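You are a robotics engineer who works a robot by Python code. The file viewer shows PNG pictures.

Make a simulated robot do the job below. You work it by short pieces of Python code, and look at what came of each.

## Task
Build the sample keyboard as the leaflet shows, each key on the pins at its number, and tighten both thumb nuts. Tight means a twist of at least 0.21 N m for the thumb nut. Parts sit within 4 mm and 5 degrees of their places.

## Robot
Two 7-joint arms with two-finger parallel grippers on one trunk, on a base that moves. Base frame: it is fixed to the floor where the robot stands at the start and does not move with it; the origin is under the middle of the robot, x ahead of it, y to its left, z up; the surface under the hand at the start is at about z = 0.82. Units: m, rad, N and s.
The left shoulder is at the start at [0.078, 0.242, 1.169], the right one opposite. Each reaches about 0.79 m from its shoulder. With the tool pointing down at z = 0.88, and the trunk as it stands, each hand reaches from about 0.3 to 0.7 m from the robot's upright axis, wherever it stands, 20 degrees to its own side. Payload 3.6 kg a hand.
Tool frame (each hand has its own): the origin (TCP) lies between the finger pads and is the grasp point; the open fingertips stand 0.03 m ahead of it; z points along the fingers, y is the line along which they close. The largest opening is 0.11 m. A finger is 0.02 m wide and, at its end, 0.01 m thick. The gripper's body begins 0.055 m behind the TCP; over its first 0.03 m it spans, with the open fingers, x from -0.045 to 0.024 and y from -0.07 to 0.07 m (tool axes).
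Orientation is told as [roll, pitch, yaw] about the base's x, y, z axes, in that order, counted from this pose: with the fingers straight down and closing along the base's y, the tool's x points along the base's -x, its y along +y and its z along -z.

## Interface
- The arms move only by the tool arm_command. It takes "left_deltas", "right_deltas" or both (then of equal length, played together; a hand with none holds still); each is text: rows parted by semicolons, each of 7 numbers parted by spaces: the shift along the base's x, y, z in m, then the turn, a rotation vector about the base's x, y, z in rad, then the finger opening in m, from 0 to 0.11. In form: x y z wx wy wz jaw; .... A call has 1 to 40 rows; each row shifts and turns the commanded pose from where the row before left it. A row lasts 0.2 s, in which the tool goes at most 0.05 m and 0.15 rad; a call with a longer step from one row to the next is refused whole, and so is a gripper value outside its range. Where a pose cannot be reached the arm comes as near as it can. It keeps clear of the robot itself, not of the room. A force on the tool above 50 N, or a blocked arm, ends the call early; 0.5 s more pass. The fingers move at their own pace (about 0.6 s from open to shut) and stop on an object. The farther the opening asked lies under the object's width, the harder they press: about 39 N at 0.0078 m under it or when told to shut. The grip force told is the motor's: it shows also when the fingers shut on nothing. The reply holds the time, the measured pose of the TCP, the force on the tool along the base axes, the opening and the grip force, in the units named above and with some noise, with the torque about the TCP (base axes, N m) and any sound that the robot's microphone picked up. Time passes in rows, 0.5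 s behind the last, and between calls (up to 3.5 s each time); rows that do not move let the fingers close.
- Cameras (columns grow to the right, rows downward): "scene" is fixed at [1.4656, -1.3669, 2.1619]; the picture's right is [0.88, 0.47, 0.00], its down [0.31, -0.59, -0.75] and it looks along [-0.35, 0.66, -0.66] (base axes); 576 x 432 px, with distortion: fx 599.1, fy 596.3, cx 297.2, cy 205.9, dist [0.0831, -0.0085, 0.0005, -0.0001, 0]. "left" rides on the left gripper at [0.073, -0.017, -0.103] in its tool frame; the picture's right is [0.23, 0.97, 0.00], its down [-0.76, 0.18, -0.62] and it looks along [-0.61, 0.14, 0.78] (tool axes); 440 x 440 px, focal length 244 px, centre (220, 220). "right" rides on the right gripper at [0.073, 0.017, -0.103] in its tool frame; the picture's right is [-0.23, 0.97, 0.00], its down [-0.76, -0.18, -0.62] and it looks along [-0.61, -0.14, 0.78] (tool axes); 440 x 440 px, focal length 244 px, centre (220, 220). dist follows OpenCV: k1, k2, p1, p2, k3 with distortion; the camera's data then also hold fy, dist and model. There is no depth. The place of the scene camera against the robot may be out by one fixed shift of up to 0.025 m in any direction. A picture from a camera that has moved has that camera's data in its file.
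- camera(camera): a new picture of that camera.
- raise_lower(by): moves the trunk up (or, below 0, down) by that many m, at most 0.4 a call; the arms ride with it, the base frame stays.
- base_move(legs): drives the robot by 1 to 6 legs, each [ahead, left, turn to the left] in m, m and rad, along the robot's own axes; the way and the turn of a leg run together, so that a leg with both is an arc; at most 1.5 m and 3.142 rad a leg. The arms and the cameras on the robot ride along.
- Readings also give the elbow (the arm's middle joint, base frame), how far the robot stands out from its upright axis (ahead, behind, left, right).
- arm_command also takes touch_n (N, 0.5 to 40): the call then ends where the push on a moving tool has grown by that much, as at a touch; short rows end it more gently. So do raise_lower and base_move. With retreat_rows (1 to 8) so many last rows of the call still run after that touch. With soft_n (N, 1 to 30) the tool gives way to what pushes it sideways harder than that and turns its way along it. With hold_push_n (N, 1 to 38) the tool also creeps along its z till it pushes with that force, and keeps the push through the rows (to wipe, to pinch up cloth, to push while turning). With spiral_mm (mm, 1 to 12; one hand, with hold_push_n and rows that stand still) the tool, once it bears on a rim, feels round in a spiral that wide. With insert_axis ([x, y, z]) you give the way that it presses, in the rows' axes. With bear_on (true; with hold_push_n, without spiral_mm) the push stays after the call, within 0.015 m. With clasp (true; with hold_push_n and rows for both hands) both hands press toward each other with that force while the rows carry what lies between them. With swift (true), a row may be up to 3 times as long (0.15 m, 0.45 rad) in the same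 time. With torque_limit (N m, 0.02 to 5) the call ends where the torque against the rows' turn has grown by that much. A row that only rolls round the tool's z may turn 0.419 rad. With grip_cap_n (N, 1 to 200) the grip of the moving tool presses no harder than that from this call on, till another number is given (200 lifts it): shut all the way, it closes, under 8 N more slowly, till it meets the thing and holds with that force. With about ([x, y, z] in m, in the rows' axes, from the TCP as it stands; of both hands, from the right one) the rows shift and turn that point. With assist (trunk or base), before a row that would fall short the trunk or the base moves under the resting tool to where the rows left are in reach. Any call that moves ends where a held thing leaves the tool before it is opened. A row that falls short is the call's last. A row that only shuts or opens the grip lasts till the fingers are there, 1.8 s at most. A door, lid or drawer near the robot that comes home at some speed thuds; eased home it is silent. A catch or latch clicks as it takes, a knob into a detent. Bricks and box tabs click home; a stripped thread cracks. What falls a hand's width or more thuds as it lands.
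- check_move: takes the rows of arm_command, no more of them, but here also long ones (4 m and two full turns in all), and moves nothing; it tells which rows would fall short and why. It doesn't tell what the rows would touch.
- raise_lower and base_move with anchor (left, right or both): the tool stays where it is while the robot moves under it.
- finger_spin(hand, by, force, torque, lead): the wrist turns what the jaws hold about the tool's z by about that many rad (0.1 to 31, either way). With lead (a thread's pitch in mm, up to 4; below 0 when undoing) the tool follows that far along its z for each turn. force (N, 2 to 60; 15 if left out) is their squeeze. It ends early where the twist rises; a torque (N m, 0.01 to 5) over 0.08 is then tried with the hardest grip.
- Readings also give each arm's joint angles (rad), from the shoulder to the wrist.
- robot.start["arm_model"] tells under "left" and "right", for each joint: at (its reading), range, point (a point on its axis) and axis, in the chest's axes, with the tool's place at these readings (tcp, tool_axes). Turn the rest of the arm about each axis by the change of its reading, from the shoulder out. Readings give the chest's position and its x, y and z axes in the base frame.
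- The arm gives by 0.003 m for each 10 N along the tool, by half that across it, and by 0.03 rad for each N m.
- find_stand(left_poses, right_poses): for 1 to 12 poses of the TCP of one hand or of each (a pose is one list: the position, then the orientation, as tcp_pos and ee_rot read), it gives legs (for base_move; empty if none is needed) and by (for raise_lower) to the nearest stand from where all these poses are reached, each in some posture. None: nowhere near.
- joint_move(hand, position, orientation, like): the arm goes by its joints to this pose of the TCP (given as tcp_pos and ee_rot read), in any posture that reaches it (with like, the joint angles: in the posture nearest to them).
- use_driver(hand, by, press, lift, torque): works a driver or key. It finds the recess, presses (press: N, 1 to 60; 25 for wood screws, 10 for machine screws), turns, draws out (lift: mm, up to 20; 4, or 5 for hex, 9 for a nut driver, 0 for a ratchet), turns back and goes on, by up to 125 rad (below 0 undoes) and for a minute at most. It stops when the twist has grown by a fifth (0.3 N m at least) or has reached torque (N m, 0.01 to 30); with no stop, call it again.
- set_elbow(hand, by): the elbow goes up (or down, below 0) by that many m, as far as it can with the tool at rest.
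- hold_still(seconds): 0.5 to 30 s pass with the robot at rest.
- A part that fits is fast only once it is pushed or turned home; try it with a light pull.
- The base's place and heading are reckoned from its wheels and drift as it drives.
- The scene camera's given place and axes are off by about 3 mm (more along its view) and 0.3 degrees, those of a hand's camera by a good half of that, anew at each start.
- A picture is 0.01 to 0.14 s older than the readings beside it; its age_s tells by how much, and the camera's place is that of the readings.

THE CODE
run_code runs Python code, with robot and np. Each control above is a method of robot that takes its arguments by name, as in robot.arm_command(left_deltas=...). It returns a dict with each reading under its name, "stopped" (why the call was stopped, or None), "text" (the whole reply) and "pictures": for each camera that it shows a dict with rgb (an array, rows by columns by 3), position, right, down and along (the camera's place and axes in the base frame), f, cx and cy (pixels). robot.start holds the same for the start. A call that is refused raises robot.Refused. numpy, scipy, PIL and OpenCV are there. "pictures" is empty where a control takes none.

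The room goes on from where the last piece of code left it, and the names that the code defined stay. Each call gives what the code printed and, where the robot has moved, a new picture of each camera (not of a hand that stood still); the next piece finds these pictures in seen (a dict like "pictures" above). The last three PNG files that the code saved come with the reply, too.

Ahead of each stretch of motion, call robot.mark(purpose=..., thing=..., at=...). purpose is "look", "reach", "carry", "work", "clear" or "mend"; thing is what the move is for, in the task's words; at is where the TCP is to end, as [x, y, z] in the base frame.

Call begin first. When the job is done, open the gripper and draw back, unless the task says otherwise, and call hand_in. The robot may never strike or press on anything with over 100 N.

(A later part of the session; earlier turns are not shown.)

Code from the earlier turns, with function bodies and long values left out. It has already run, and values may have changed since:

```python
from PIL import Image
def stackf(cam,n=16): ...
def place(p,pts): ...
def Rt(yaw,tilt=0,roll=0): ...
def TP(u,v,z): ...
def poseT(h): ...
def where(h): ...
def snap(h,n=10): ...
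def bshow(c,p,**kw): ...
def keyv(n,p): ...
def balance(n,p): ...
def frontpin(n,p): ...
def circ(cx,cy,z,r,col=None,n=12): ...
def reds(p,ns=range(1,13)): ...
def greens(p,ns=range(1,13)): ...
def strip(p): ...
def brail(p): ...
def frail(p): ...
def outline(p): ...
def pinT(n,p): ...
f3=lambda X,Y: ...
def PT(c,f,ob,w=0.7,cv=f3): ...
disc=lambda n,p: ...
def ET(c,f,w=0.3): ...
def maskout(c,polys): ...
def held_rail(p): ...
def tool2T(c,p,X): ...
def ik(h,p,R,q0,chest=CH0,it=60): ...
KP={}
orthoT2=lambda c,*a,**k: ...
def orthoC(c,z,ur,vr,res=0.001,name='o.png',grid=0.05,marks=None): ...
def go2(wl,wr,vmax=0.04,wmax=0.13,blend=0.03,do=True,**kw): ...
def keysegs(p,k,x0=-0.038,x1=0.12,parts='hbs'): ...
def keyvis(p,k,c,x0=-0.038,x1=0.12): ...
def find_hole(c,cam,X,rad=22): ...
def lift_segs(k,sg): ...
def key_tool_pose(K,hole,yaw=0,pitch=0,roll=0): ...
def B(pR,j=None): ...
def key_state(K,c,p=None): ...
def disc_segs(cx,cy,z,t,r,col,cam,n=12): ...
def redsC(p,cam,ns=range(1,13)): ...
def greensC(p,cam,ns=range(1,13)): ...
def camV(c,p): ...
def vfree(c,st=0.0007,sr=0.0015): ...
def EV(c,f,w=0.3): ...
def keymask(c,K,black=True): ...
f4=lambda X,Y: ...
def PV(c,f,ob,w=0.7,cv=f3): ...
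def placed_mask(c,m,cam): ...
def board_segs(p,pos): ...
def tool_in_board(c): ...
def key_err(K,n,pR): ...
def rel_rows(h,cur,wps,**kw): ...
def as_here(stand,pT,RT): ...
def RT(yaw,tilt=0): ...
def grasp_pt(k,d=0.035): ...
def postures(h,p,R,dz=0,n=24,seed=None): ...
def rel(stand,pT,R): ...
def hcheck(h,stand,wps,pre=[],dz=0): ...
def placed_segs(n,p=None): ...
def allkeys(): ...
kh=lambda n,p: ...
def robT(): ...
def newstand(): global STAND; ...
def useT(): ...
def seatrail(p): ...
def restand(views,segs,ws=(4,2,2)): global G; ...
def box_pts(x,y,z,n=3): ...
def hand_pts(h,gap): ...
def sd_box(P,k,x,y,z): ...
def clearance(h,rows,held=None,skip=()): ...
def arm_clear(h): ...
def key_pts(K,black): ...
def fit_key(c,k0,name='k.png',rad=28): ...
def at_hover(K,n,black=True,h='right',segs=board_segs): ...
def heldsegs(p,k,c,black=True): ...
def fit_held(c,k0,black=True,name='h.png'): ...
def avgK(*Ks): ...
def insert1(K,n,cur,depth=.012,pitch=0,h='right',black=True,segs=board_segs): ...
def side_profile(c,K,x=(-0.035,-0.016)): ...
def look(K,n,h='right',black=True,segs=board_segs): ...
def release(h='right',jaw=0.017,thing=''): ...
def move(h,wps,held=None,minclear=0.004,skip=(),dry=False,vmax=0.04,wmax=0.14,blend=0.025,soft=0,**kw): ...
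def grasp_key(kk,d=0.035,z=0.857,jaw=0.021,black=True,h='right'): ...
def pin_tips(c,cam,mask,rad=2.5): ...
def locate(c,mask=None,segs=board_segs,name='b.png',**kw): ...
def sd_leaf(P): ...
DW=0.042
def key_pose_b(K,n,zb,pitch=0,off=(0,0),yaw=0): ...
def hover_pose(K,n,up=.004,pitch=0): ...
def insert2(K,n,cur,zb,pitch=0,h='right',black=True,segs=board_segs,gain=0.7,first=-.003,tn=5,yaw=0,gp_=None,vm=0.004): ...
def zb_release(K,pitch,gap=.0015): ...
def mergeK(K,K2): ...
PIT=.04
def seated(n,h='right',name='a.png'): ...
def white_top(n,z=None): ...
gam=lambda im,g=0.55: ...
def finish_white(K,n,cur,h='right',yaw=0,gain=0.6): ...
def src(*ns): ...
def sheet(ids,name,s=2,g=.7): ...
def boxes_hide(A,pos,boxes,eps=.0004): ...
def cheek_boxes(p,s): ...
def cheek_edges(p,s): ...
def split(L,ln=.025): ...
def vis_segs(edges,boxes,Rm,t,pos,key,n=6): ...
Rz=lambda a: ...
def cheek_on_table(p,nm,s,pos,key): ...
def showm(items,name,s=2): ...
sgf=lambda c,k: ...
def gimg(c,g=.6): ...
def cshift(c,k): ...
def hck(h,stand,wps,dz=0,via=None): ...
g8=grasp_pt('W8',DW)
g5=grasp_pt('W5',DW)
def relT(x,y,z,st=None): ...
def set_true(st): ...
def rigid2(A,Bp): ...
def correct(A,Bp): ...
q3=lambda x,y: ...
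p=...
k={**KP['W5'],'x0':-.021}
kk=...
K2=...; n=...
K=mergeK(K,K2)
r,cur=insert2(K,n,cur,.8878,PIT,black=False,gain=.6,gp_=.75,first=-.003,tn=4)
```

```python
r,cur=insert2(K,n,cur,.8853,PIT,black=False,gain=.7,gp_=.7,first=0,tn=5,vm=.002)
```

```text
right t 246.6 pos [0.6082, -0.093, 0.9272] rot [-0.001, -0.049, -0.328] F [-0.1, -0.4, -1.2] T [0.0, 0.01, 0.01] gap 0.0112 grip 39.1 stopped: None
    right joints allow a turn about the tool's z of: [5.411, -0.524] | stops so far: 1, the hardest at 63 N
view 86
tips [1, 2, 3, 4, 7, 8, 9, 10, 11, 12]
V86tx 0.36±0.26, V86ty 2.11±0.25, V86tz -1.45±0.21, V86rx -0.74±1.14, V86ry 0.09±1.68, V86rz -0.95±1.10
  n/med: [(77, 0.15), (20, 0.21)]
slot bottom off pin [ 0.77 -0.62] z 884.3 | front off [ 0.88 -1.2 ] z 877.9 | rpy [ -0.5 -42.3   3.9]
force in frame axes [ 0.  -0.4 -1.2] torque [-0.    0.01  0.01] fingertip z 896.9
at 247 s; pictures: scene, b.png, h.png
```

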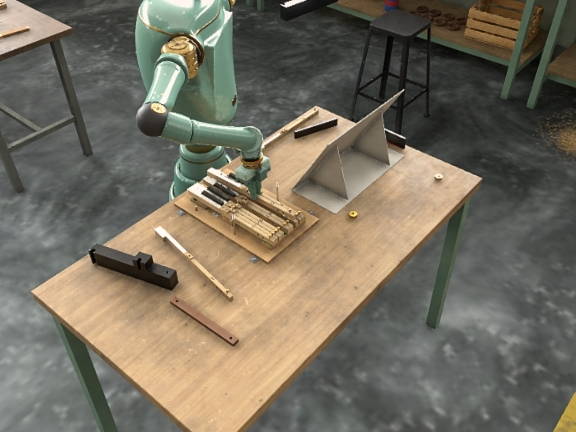

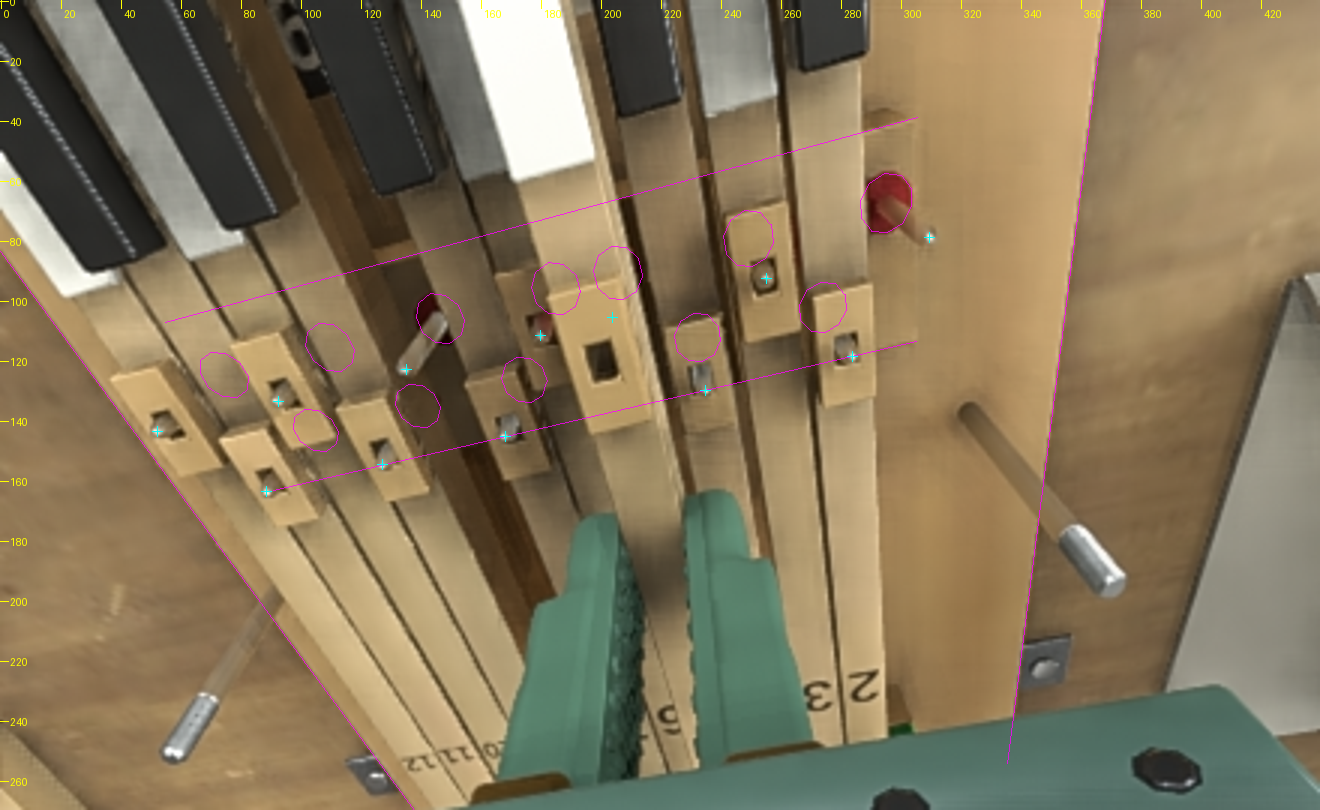

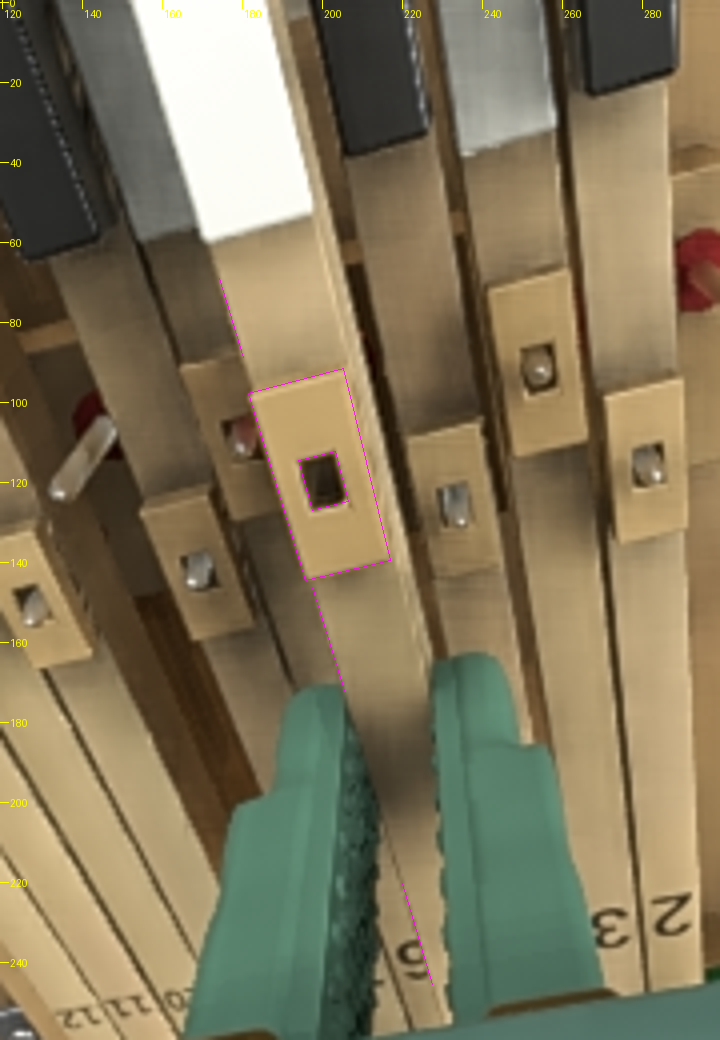

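```python
s0=stackf('scene',12)
def diffpic(a,b,box=(180,160,310,255),s=8,name='s.png'):
    A=a['flt'][box[1]:box[3],box[0]:box[2]]; Bq=b['flt'][box[1]:box[3],box[0]:box[2]]; Bq=Bq*A.mean()/Bq.mean()
    im=np.hstack([np.clip(Bq,0,255),np.clip(128+2*(Bq-A),0,255)]).astype(np.uint8); Image.fromarray(im).resize((im.shape[1]*s//1,im.shape[0]*s//1),Image.BICUBIC).save(name)
r,cur=insert2(K,n,cur,.8793,PIT,black=False,gain=0,gp_=.5,first=0,tn=5,vm=.0025)
s1=stackf('scene',12); diffpic(s0,s1,s=7)
```

```text
right t 247.5 pos [0.6084, -0.0923, 0.9241] rot [-0.001, -0.047, -0.328] F [0.3, -0.9, -0.8] T [-0.03, -0.03, 0.0] gap 0.0112 grip 39.2 stopped: None
    right joints allow a turn about the tool's z of: [5.411, -0.524] | stops so far: 1, the hardest at 63 N
view 87
tips [1, 2, 3, 4, 6, 7, 8, 9, 10, 11, 12]
V87tx 0.07±0.25, V87ty 1.96±0.24, V87tz -0.92±0.20, V87rx 0.32±1.11, V87ry 0.40±1.67, V87rz -0.33±1.09
  n/med: [(79, 0.19), (22, 0.15)]
slot bottom off pin [ 0.6  -0.43] z 880.8 | front off [ 0.72 -0.9 ] z 874.4 | rpy [ -1.1 -42.3   3.1]
force in frame axes [ 0.6 -0.8 -0.8] torque [-0.02 -0.04  0.  ] fingertip z 893.4
at 248 s; pictures: scene, right, b.png, h.png, s.png
```

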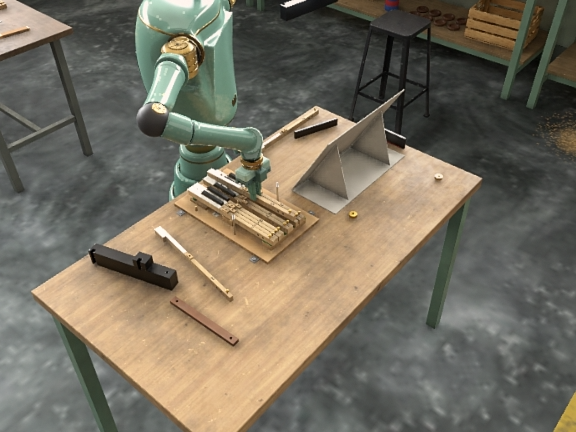

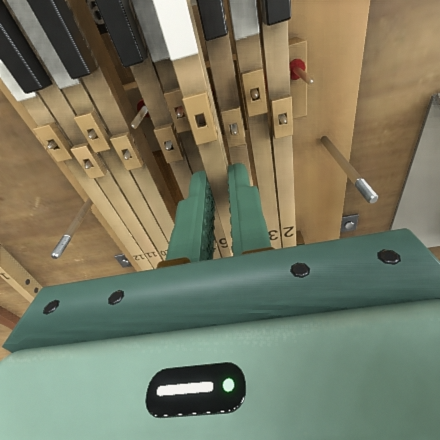

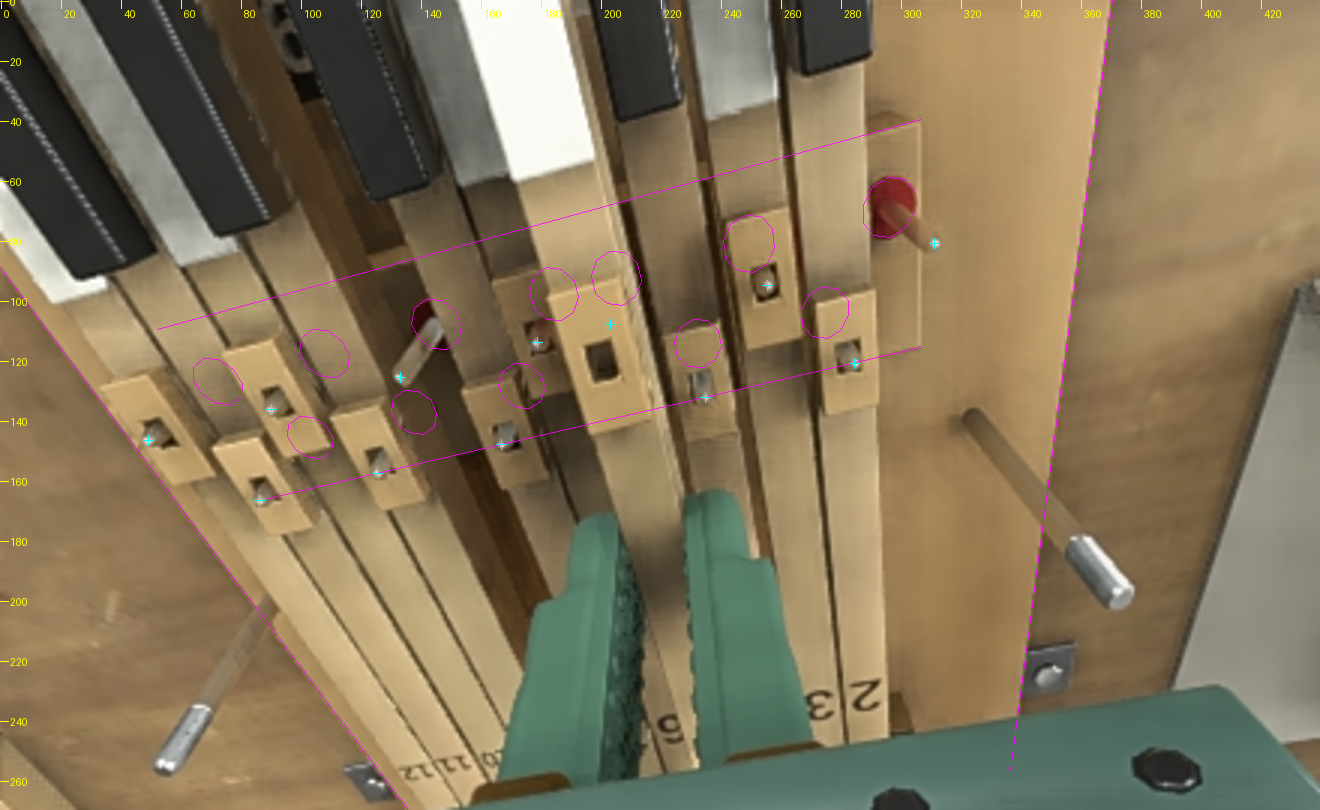

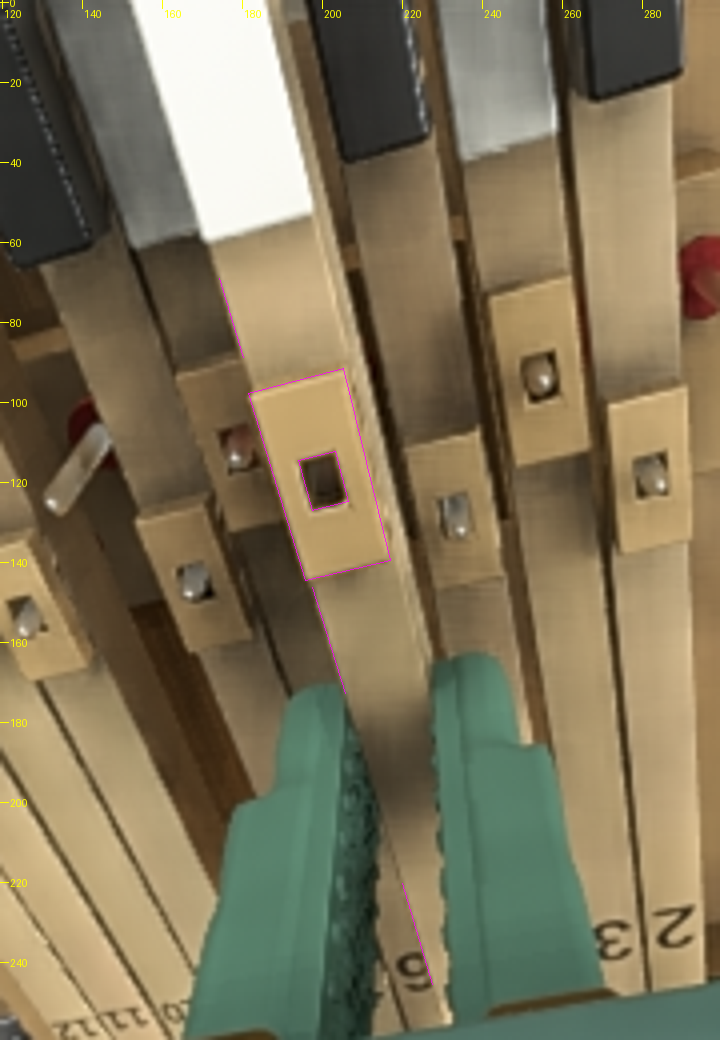

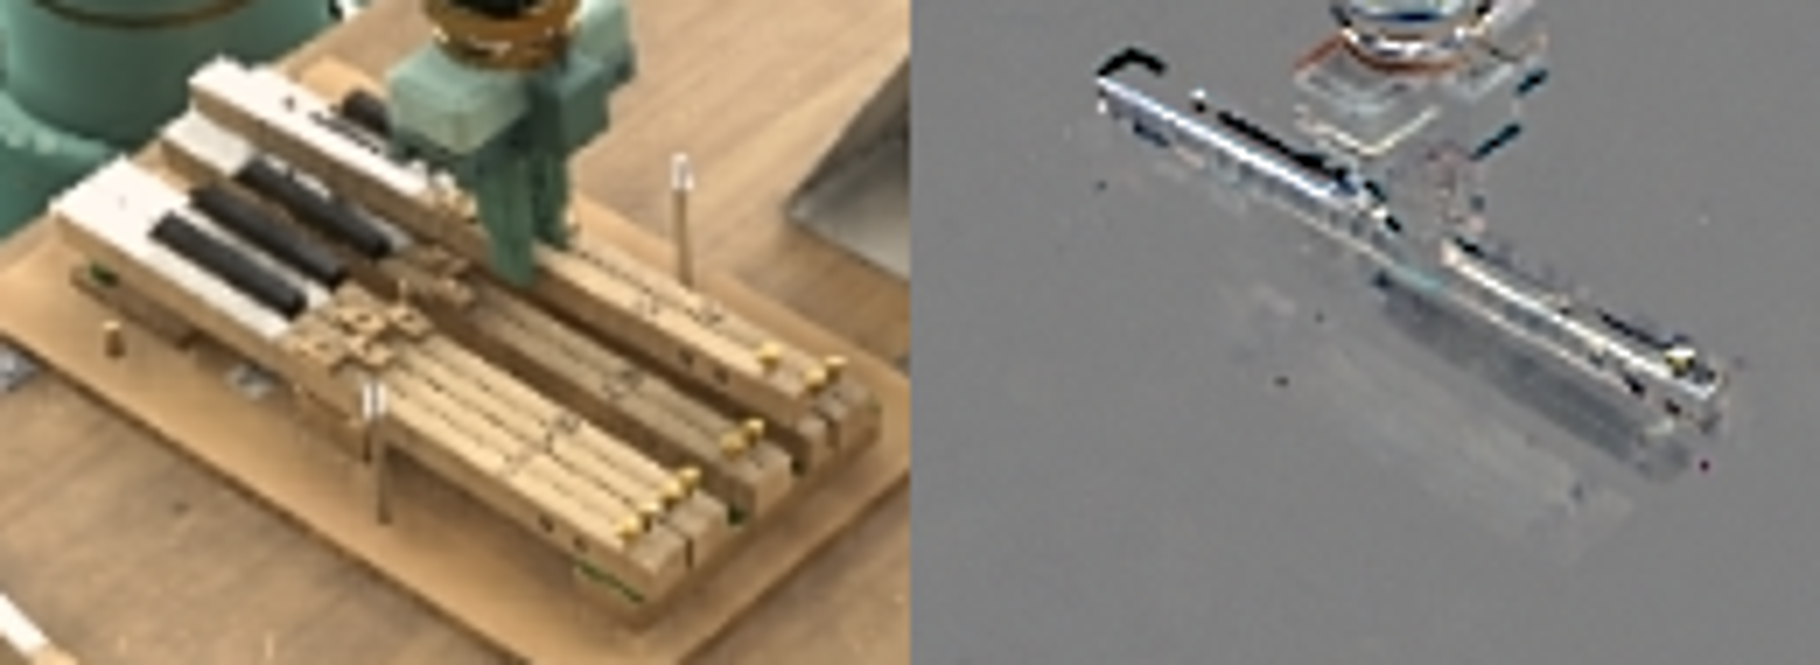

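```python
PIT=.048
ok,cur=finish_white(K,n,cur,yaw=.003); PIT=.04
s1=stackf('scene',12); diffpic(s0,s1,s=7,name='c.png')
```

```text
right t 249.3 pos [0.6099, -0.0931, 0.9087] rot [-0.001, -0.047, -0.331] F [0.1, 2.6, -0.1] T [0.05, -0.04, -0.11] gap 0.0112 grip 39.2 stopped: None
    right joints allow a turn about the tool's z of: [5.236, -0.524] | stops so far: 1, the hardest at 63 N
view 88
tips [1, 2, 3, 4, 6, 7, 8, 9, 10, 11, 12]
V88tx -0.38±0.22, V88ty 2.61±0.22, V88tz -0.60±0.18, V88rx 0.16±1.12, V88ry -0.22±1.72, V88rz -0.38±1.10
  n/med: [(56, 0.17), (22, 0.2)]
slot bottom off pin [ 0.36 -0.75] z 864.4 | front off [ 0.49 -0.88] z 858.2 | rpy [  1.3 -41.1   0.8]
force in frame axes [-0.8  2.5 -0.1] torque [ 0.06 -0.02 -0.11] fingertip z 877.1
h_x 42.05±0.11, h_y -0.32±0.08, h_z 16.57±0.36, h_a 2.22±1.76, h_e 0.02±0.09
  n/med: [(120, 0.12)]
ok to release: True
at 249 s; pictures: scene, right, b.png, h.png, c.png
```

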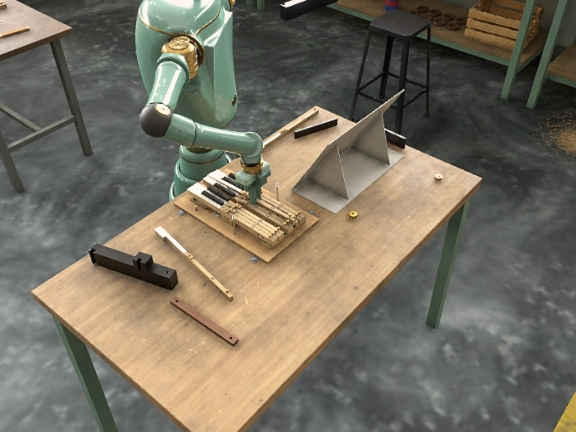

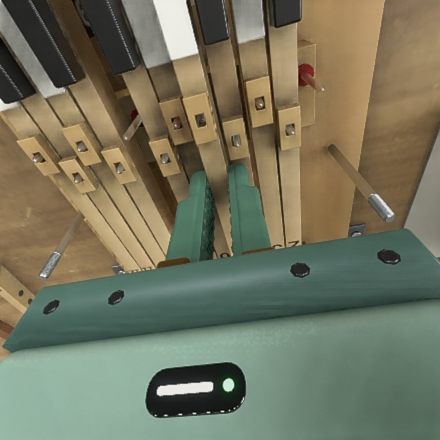

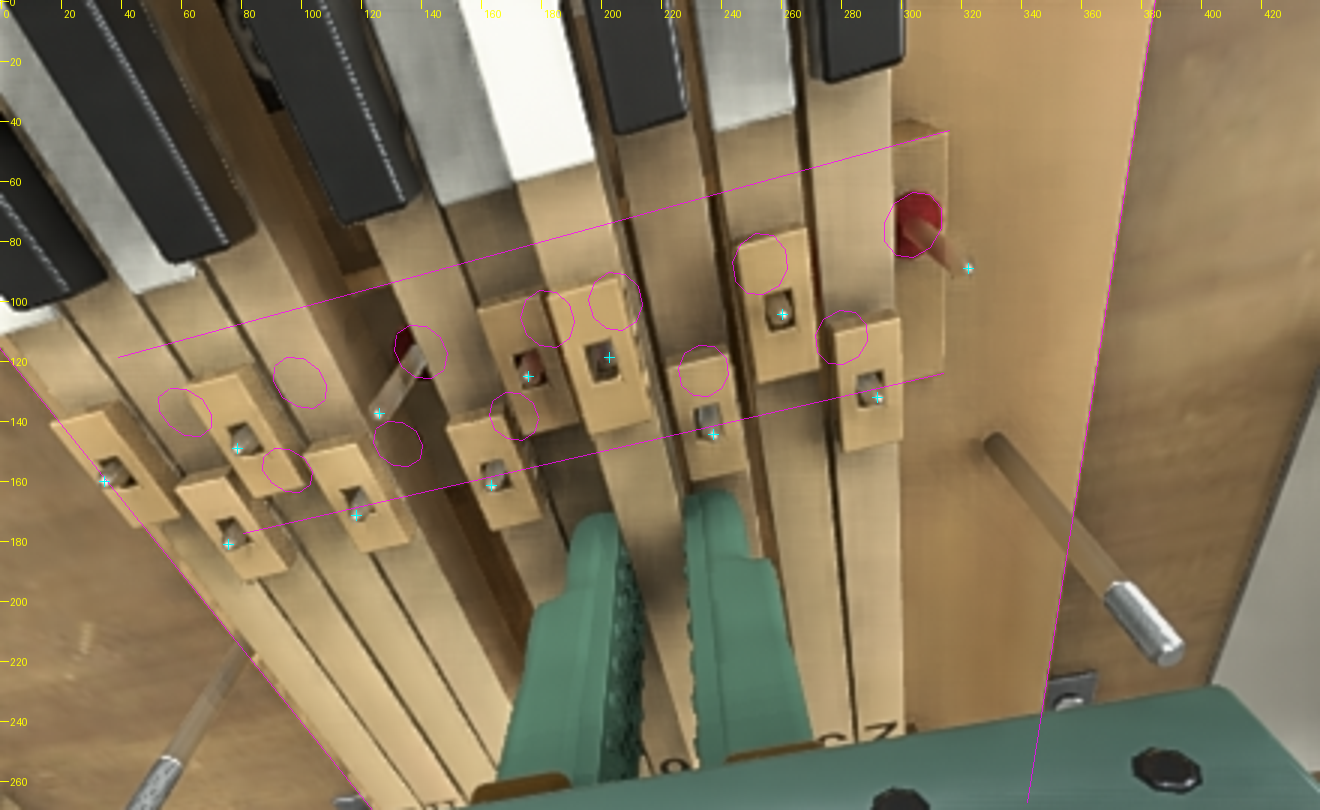

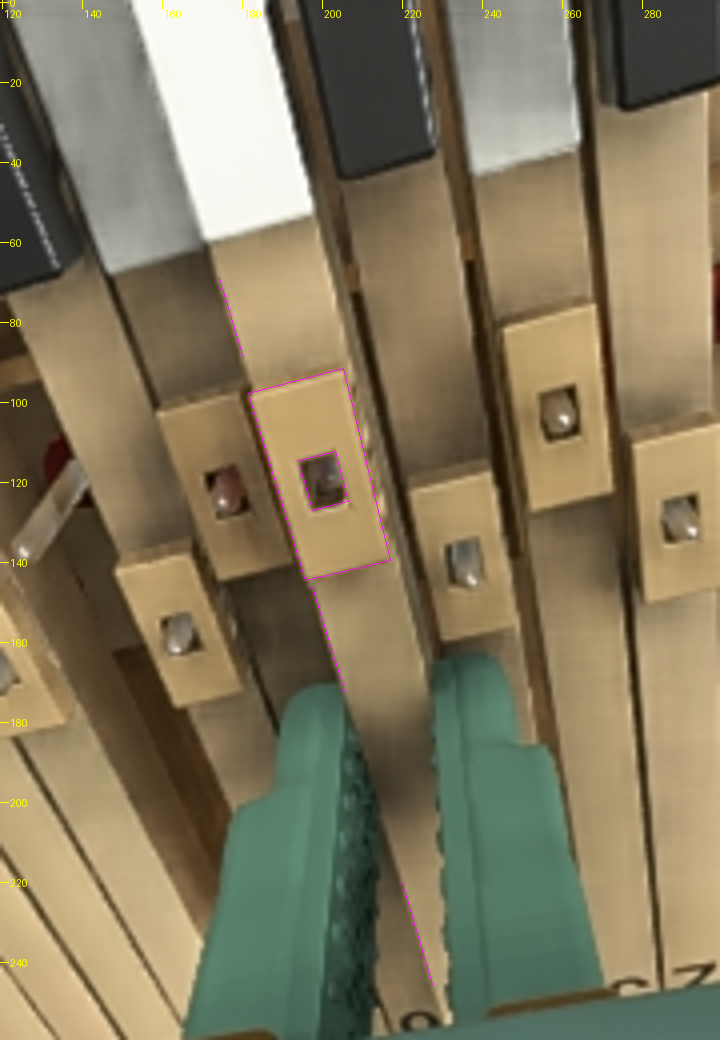

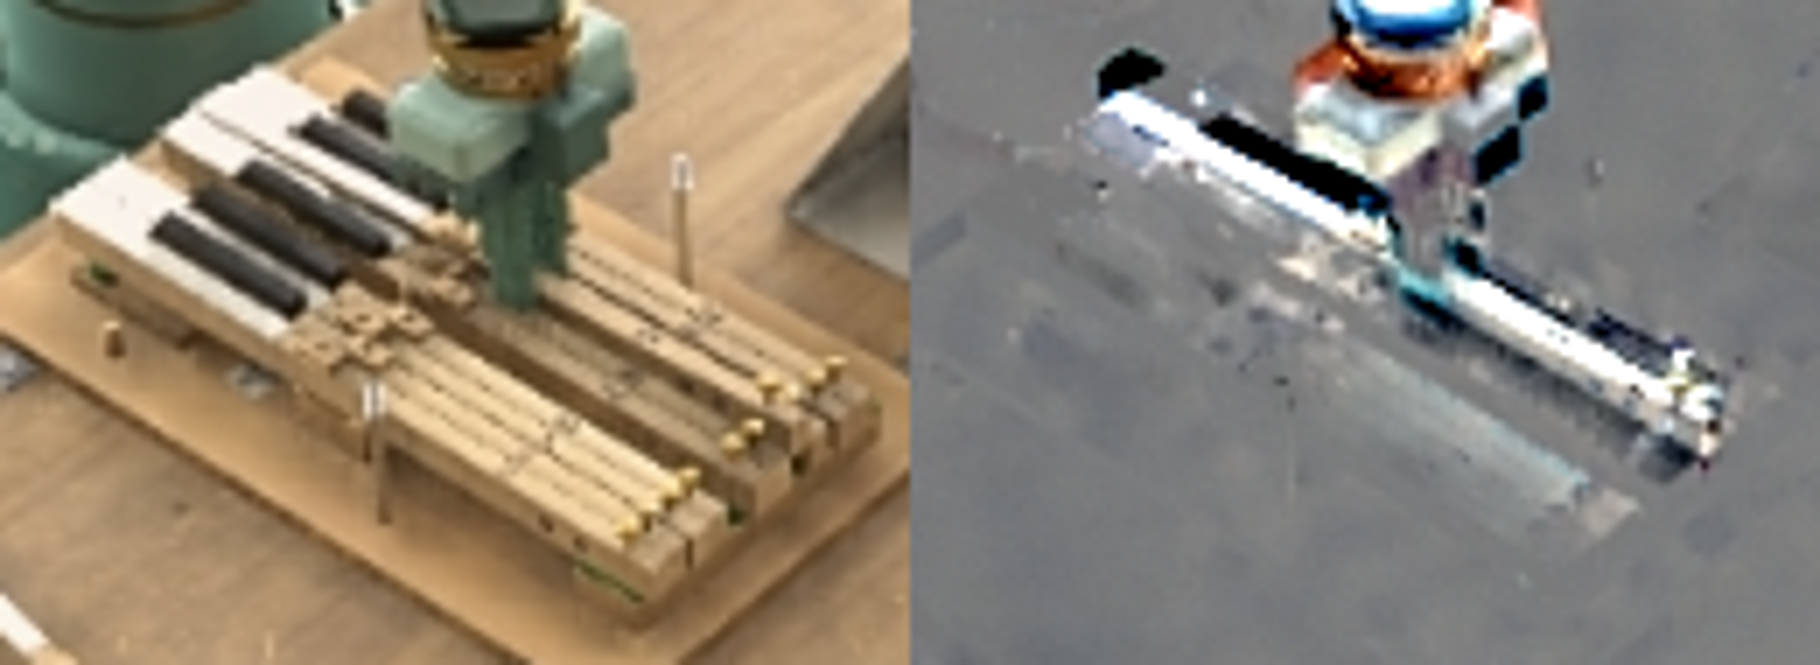

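```python
p=release(thing='white key 5',jaw=.016); seated(n)
```

```text
gap 0.0161 F [0.7, -0.2, 0.3]
view 89
tips [1, 2, 3, 4, 5, 6, 7, 8, 9, 10, 11, 12]
V89tx -0.34±0.22, V89ty 2.67±0.20, V89tz -0.75±0.18, V89rx -0.15±1.06, V89ry -0.13±1.71, V89rz -0.59±1.07
  n/med: [(56, 0.11), (24, 0.13)]
su_ -0.41±0.14, sv_ -0.13±0.10, sz_ 883.02±0.56
  n/med: [(98, 0.37)]
at 250 s; pictures: scene, right, a.png, s.png
```

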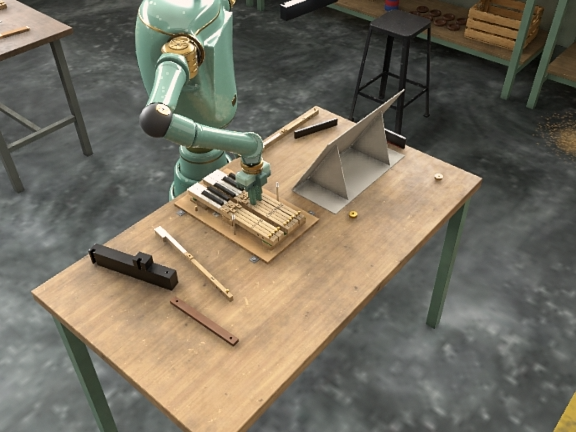

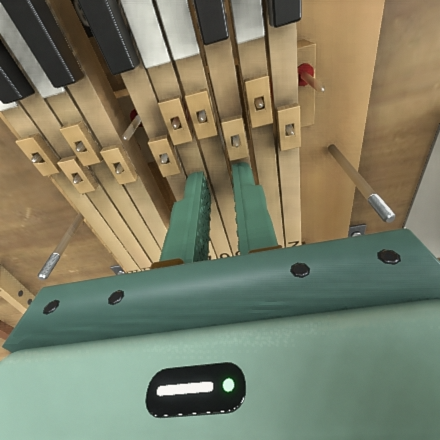

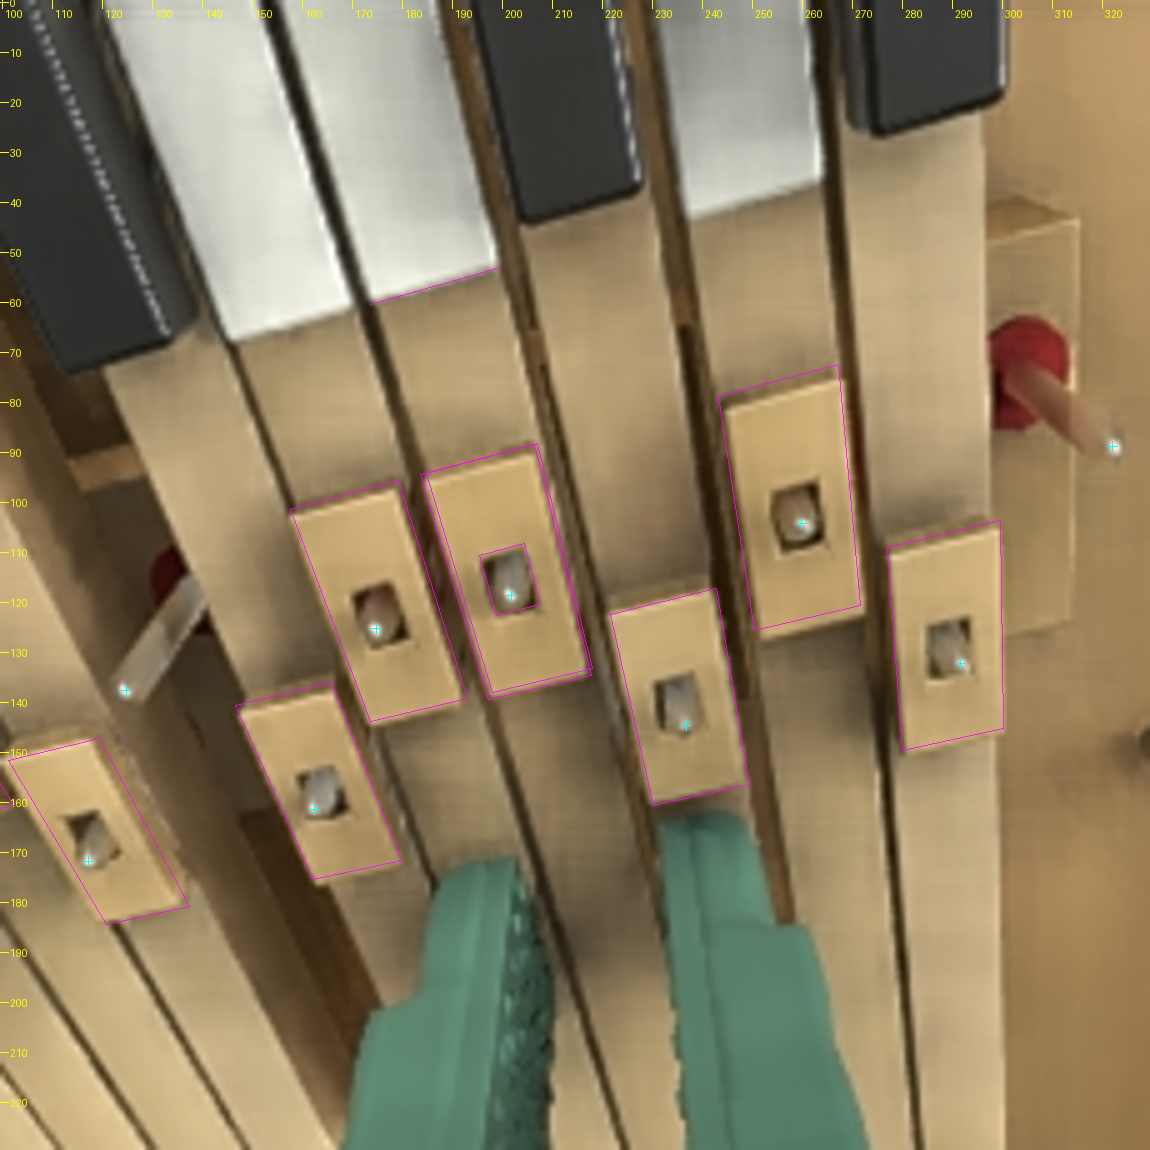

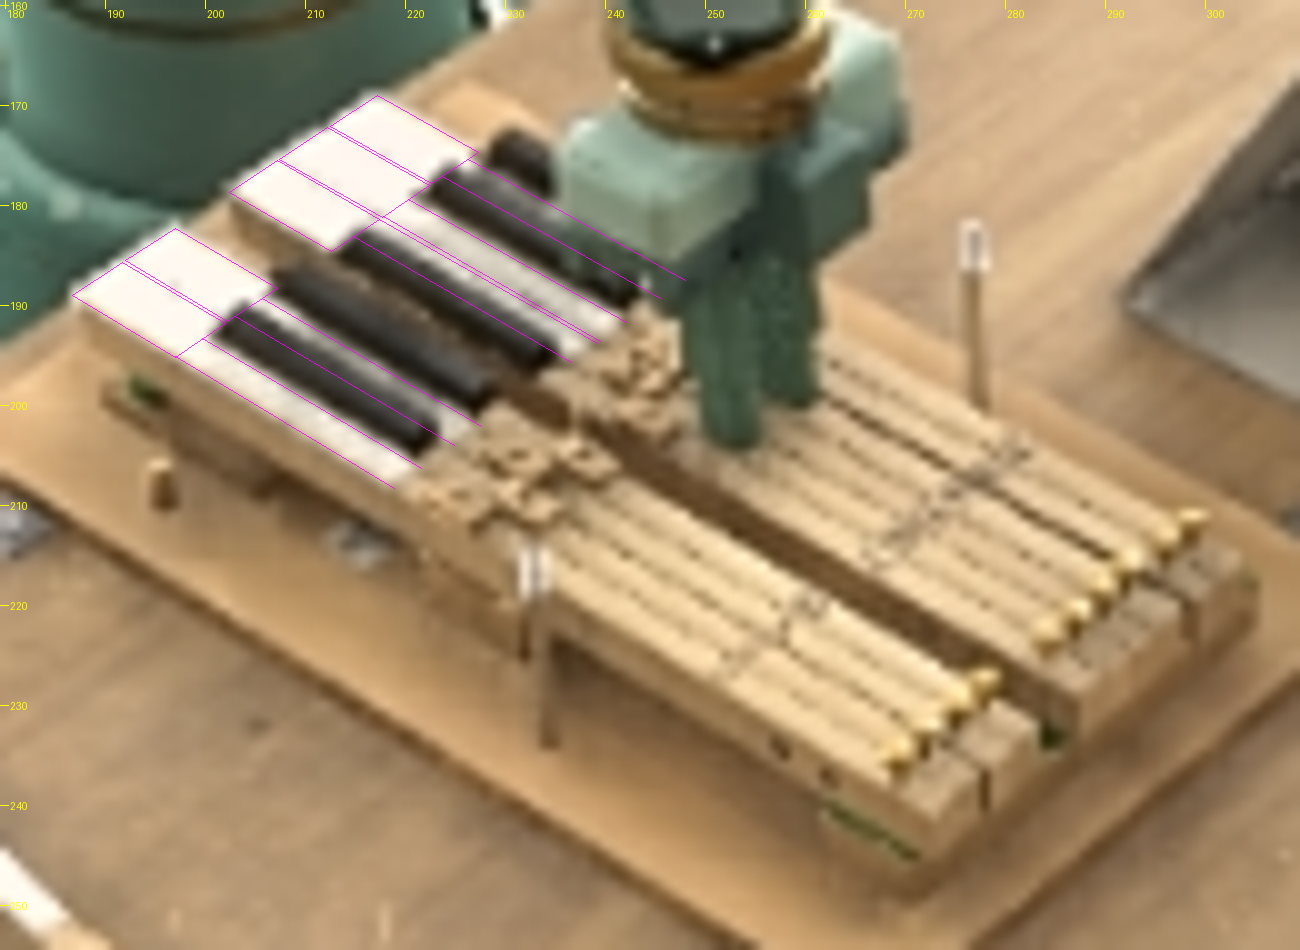

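```python
robot.mark(purpose='reach',thing='white key 8',at=TP(g8[0],g8[1],.8615).tolist())
k={**KP['W8'],'x0':-.021}; k['u']-=.002; k['v']-=.002; g8=place(k,[(DW,0,0)])[0]
r=move('right',[(TP(p[0],p[1],.96),Rt(0),.018),(TP(.12,.25,.965),Rt(.7),.024),(TP(g8[0]+.003,g8[1]-.02,.945),Rt(k['a']-.05),.028),(TP(g8[0],g8[1],.92),Rt(k['a']),.028),(TP(g8[0],g8[1],.892),None,.027)],skip=('pins','keys'),blend=.015)
if r: where('right'); c=snap('right'); kk=fit_key(c,k)
```

```text
17 rows: every row is in reach
clear(mm,row): {'hand-studL': (41, 3), 'hand-slip': (23, 17)}
right t 253.9 pos [0.5375, 0.4029, 0.8922] rot [-0.001, 0.003, 1.23] F [-0.2, -0.7, 0.0] T [0.0, -0.01, -0.02] gap 0.0271 grip 0.0 stopped: None
    right joints allow a turn about the tool's z of: [6.283, -0.175] | stops so far: 1, the hardest at 63 N
elbow [0.16 0.24 1.2 ] arm axis to leaflet 0.266 q [1.55, -0.024, -1.998, 1.637, -2.115, 1.37, -2.824]
right T pos [ 11.  462.1 891.6] rpy [   1.2    1.1 1561.6]
view 90
k_u 11.56±0.12, k_v 421.93±0.19, k_a 1568.90±1.37, dz -1.08±0.78
  n/med: [(131, 0.08)]
key moved by [2.1 4.9] 0.011
at 254 s; pictures: scene, right, k.png
```

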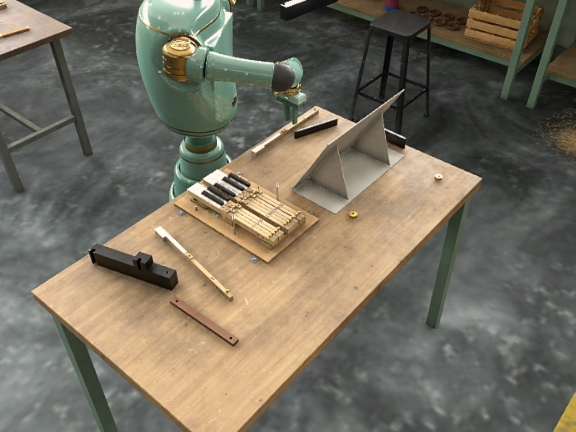

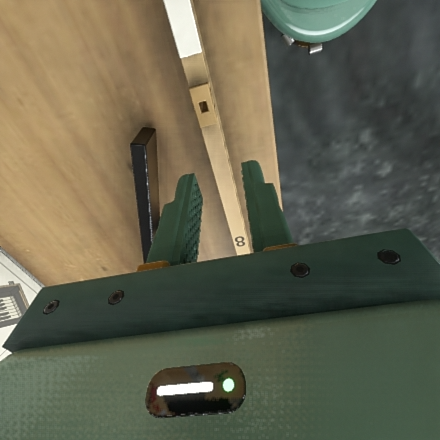

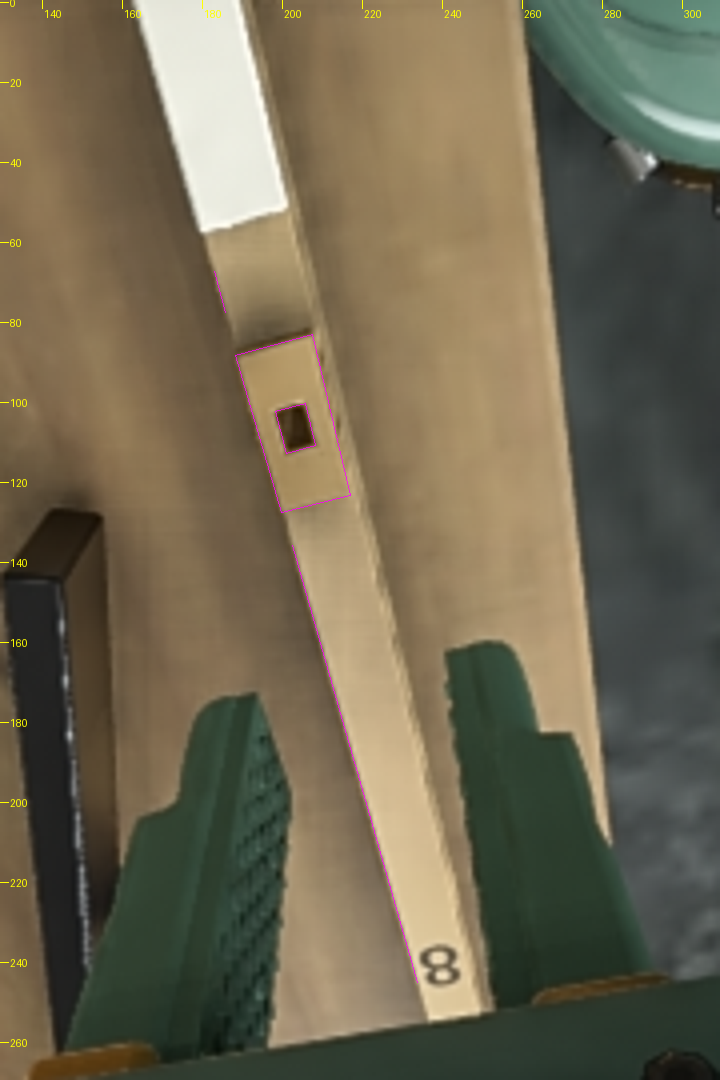

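```python
K=grasp_key(kk,d=DW,z=.8615,jaw=.021,black=False); print(K)
if K:
    n=8; hv=hover_pose(K,n,up=.008,pitch=PIT); hv=(hv[0]-[.0004,.0012,0],hv[1])
    robot.mark(purpose='carry',thing='white key 8',at=TP(hv[0][0],hv[0][1],.907).tolist())
    pg,_=poseT('right')
    r=move('right',[(TP(pg[0],pg[1],.915),None,0),(TP(.07,.38,.97),Rt(1.3),0),(TP(.15,.22,.985),Rt(.8),0),(TP(.225,.03,.985),Rt(.15),0),(TP(*hv[0][:2],.972),B(hv)[1],0),B(hv,0)],held=key_pts(K,False),soft=.012,blend=.015,skip=('pins','keys'))
    if r: cur,K2=at_hover(K,n,False)
```

```text
right t 255.6 pos [0.5367, 0.4025, 0.863] rot [0.0, 0.004, 1.239] F [0.6, 0.2, 0.2] T [0.02, 0.02, 0.02] gap 0.0213 grip 0.0 stopped: None
    right joints allow a turn about the tool's z of: [6.283, -0.175] | stops so far: 1, the hardest at 63 N
right T pos [ 10.7 460.1 862.7] rpy [   2.3    4.3 1569.6]
right t 256.5 pos [0.5375, 0.4021, 0.8629] rot [-0.001, -0.001, 1.238] F [-0.9, 0.0, 0.0] T [-0.01, 0.03, -0.04] gap 0.0113 grip 38.3 stopped: None
    right joints allow a turn about the tool's z of: [6.283, -0.175] | stops so far: 1, the hardest at 63 N
view 91
h_x 39.74±0.11, h_y -0.34±0.07, h_z 19.49±0.36, h_a 0.79±1.88, h_e 0.08±0.10
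  n/med: [(119, 0.1)]
{'x': 0.03973693606142925, 'y': -0.0003398079340883154, 'z': 0.019491744743538906, 'r': 0, 'p': np.float64(-0.00010528018465882916), 'a': 0.0007881965453969917, 'e': 8.260012032430009e-05}
20 rows: every row is in reach
clear(mm,row): {'hand-slip': (24, 1), 'held-leaf': (-17, 12), 'held-studL': (26, 13), 'held-slip': (30, 1)}
NOT MOVED
at 257 s; pictures: scene, right, a.png
```

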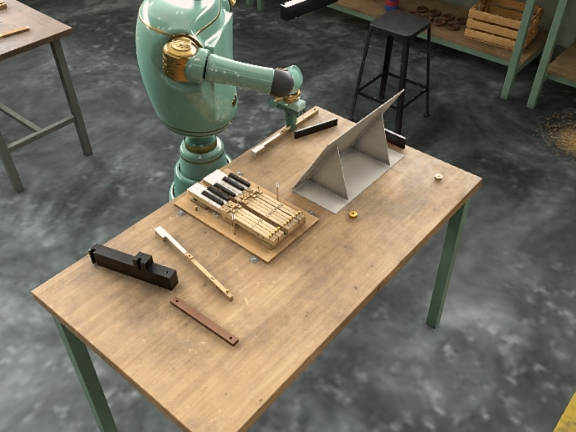

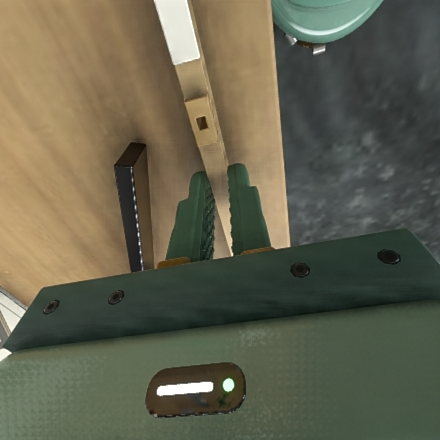

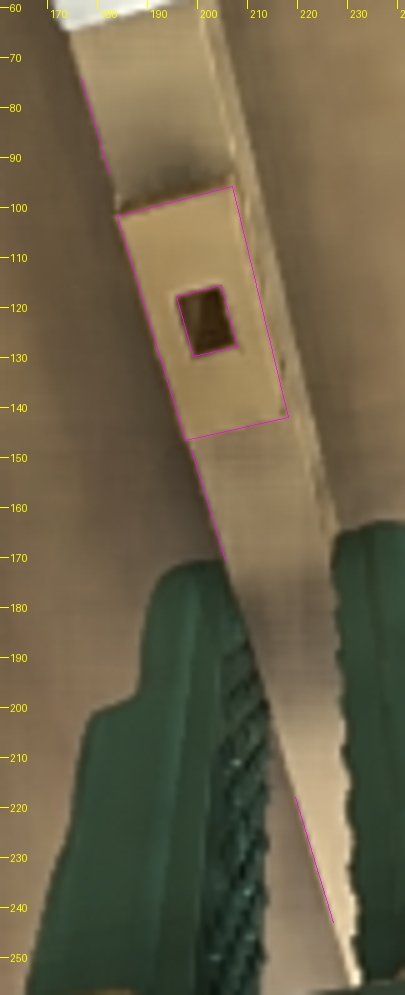

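```python
r=move('right',[(TP(pg[0],pg[1],.915),None,0),(TP(.05,.36,.97),Rt(1.33),0),(TP(.11,.17,.985),Rt(.8),0),(TP(.19,.01,.985),Rt(.2),0),(TP(*hv[0][:2],.972),B(hv)[1],0),B(hv,0)],held=key_pts(K,False),soft=.012,blend=.015,skip=('pins','keys'),minclear=.015)
if r: cur,K2=at_hover(K,n,False)
```

```text
20 rows: every row is in reach
clear(mm,row): {'hand-slip': (24, 1), 'held-leaf': (20, 12), 'held-studL': (26, 13), 'held-slip': (30, 1)}
right t 260.8 pos [0.5919, -0.1284, 0.9397] rot [0.002, -0.043, -0.331] F [-0.3, 0.6, -1.3] T [0.02, -0.02, -0.02] gap 0.0113 grip 38.9 stopped: None
    right joints allow a turn about the tool's z of: [5.76, -0.349] | stops so far: 1, the hardest at 63 N
elbow [ 0.05 -0.23  1.23] arm axis to leaflet 0.269 q [1.841, 1.751, -2.152, 2.112, -2.269, 1.438, -2.581]
right T pos [237.8 -22.1 940.2] rpy [  2.4 -42.6   0.2]
view 92
h_x 40.05±0.11, h_y -0.26±0.08, h_z 19.58±0.35, h_a 2.93±2.09, h_e 0.02±0.11
  n/med: [(118, 0.21)]
tips [1, 2, 3, 4, 5, 6, 7, 10, 11, 12]
V92tx -0.96±0.28, V92ty 1.08±0.26, V92tz -1.09±0.21, V92rx 0.40±1.13, V92ry -0.07±1.71, V92rz -0.73±1.18
  n/med: [(67, 0.15), (20, 0.17)]
slot bottom off pin [-0.41  0.54] z 893.2 | front off [-0.27  0.51] z 886.7 | rpy [  2.8 -42.8   0.3]
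at 261 s; pictures: scene, right, h.png, b.png
```

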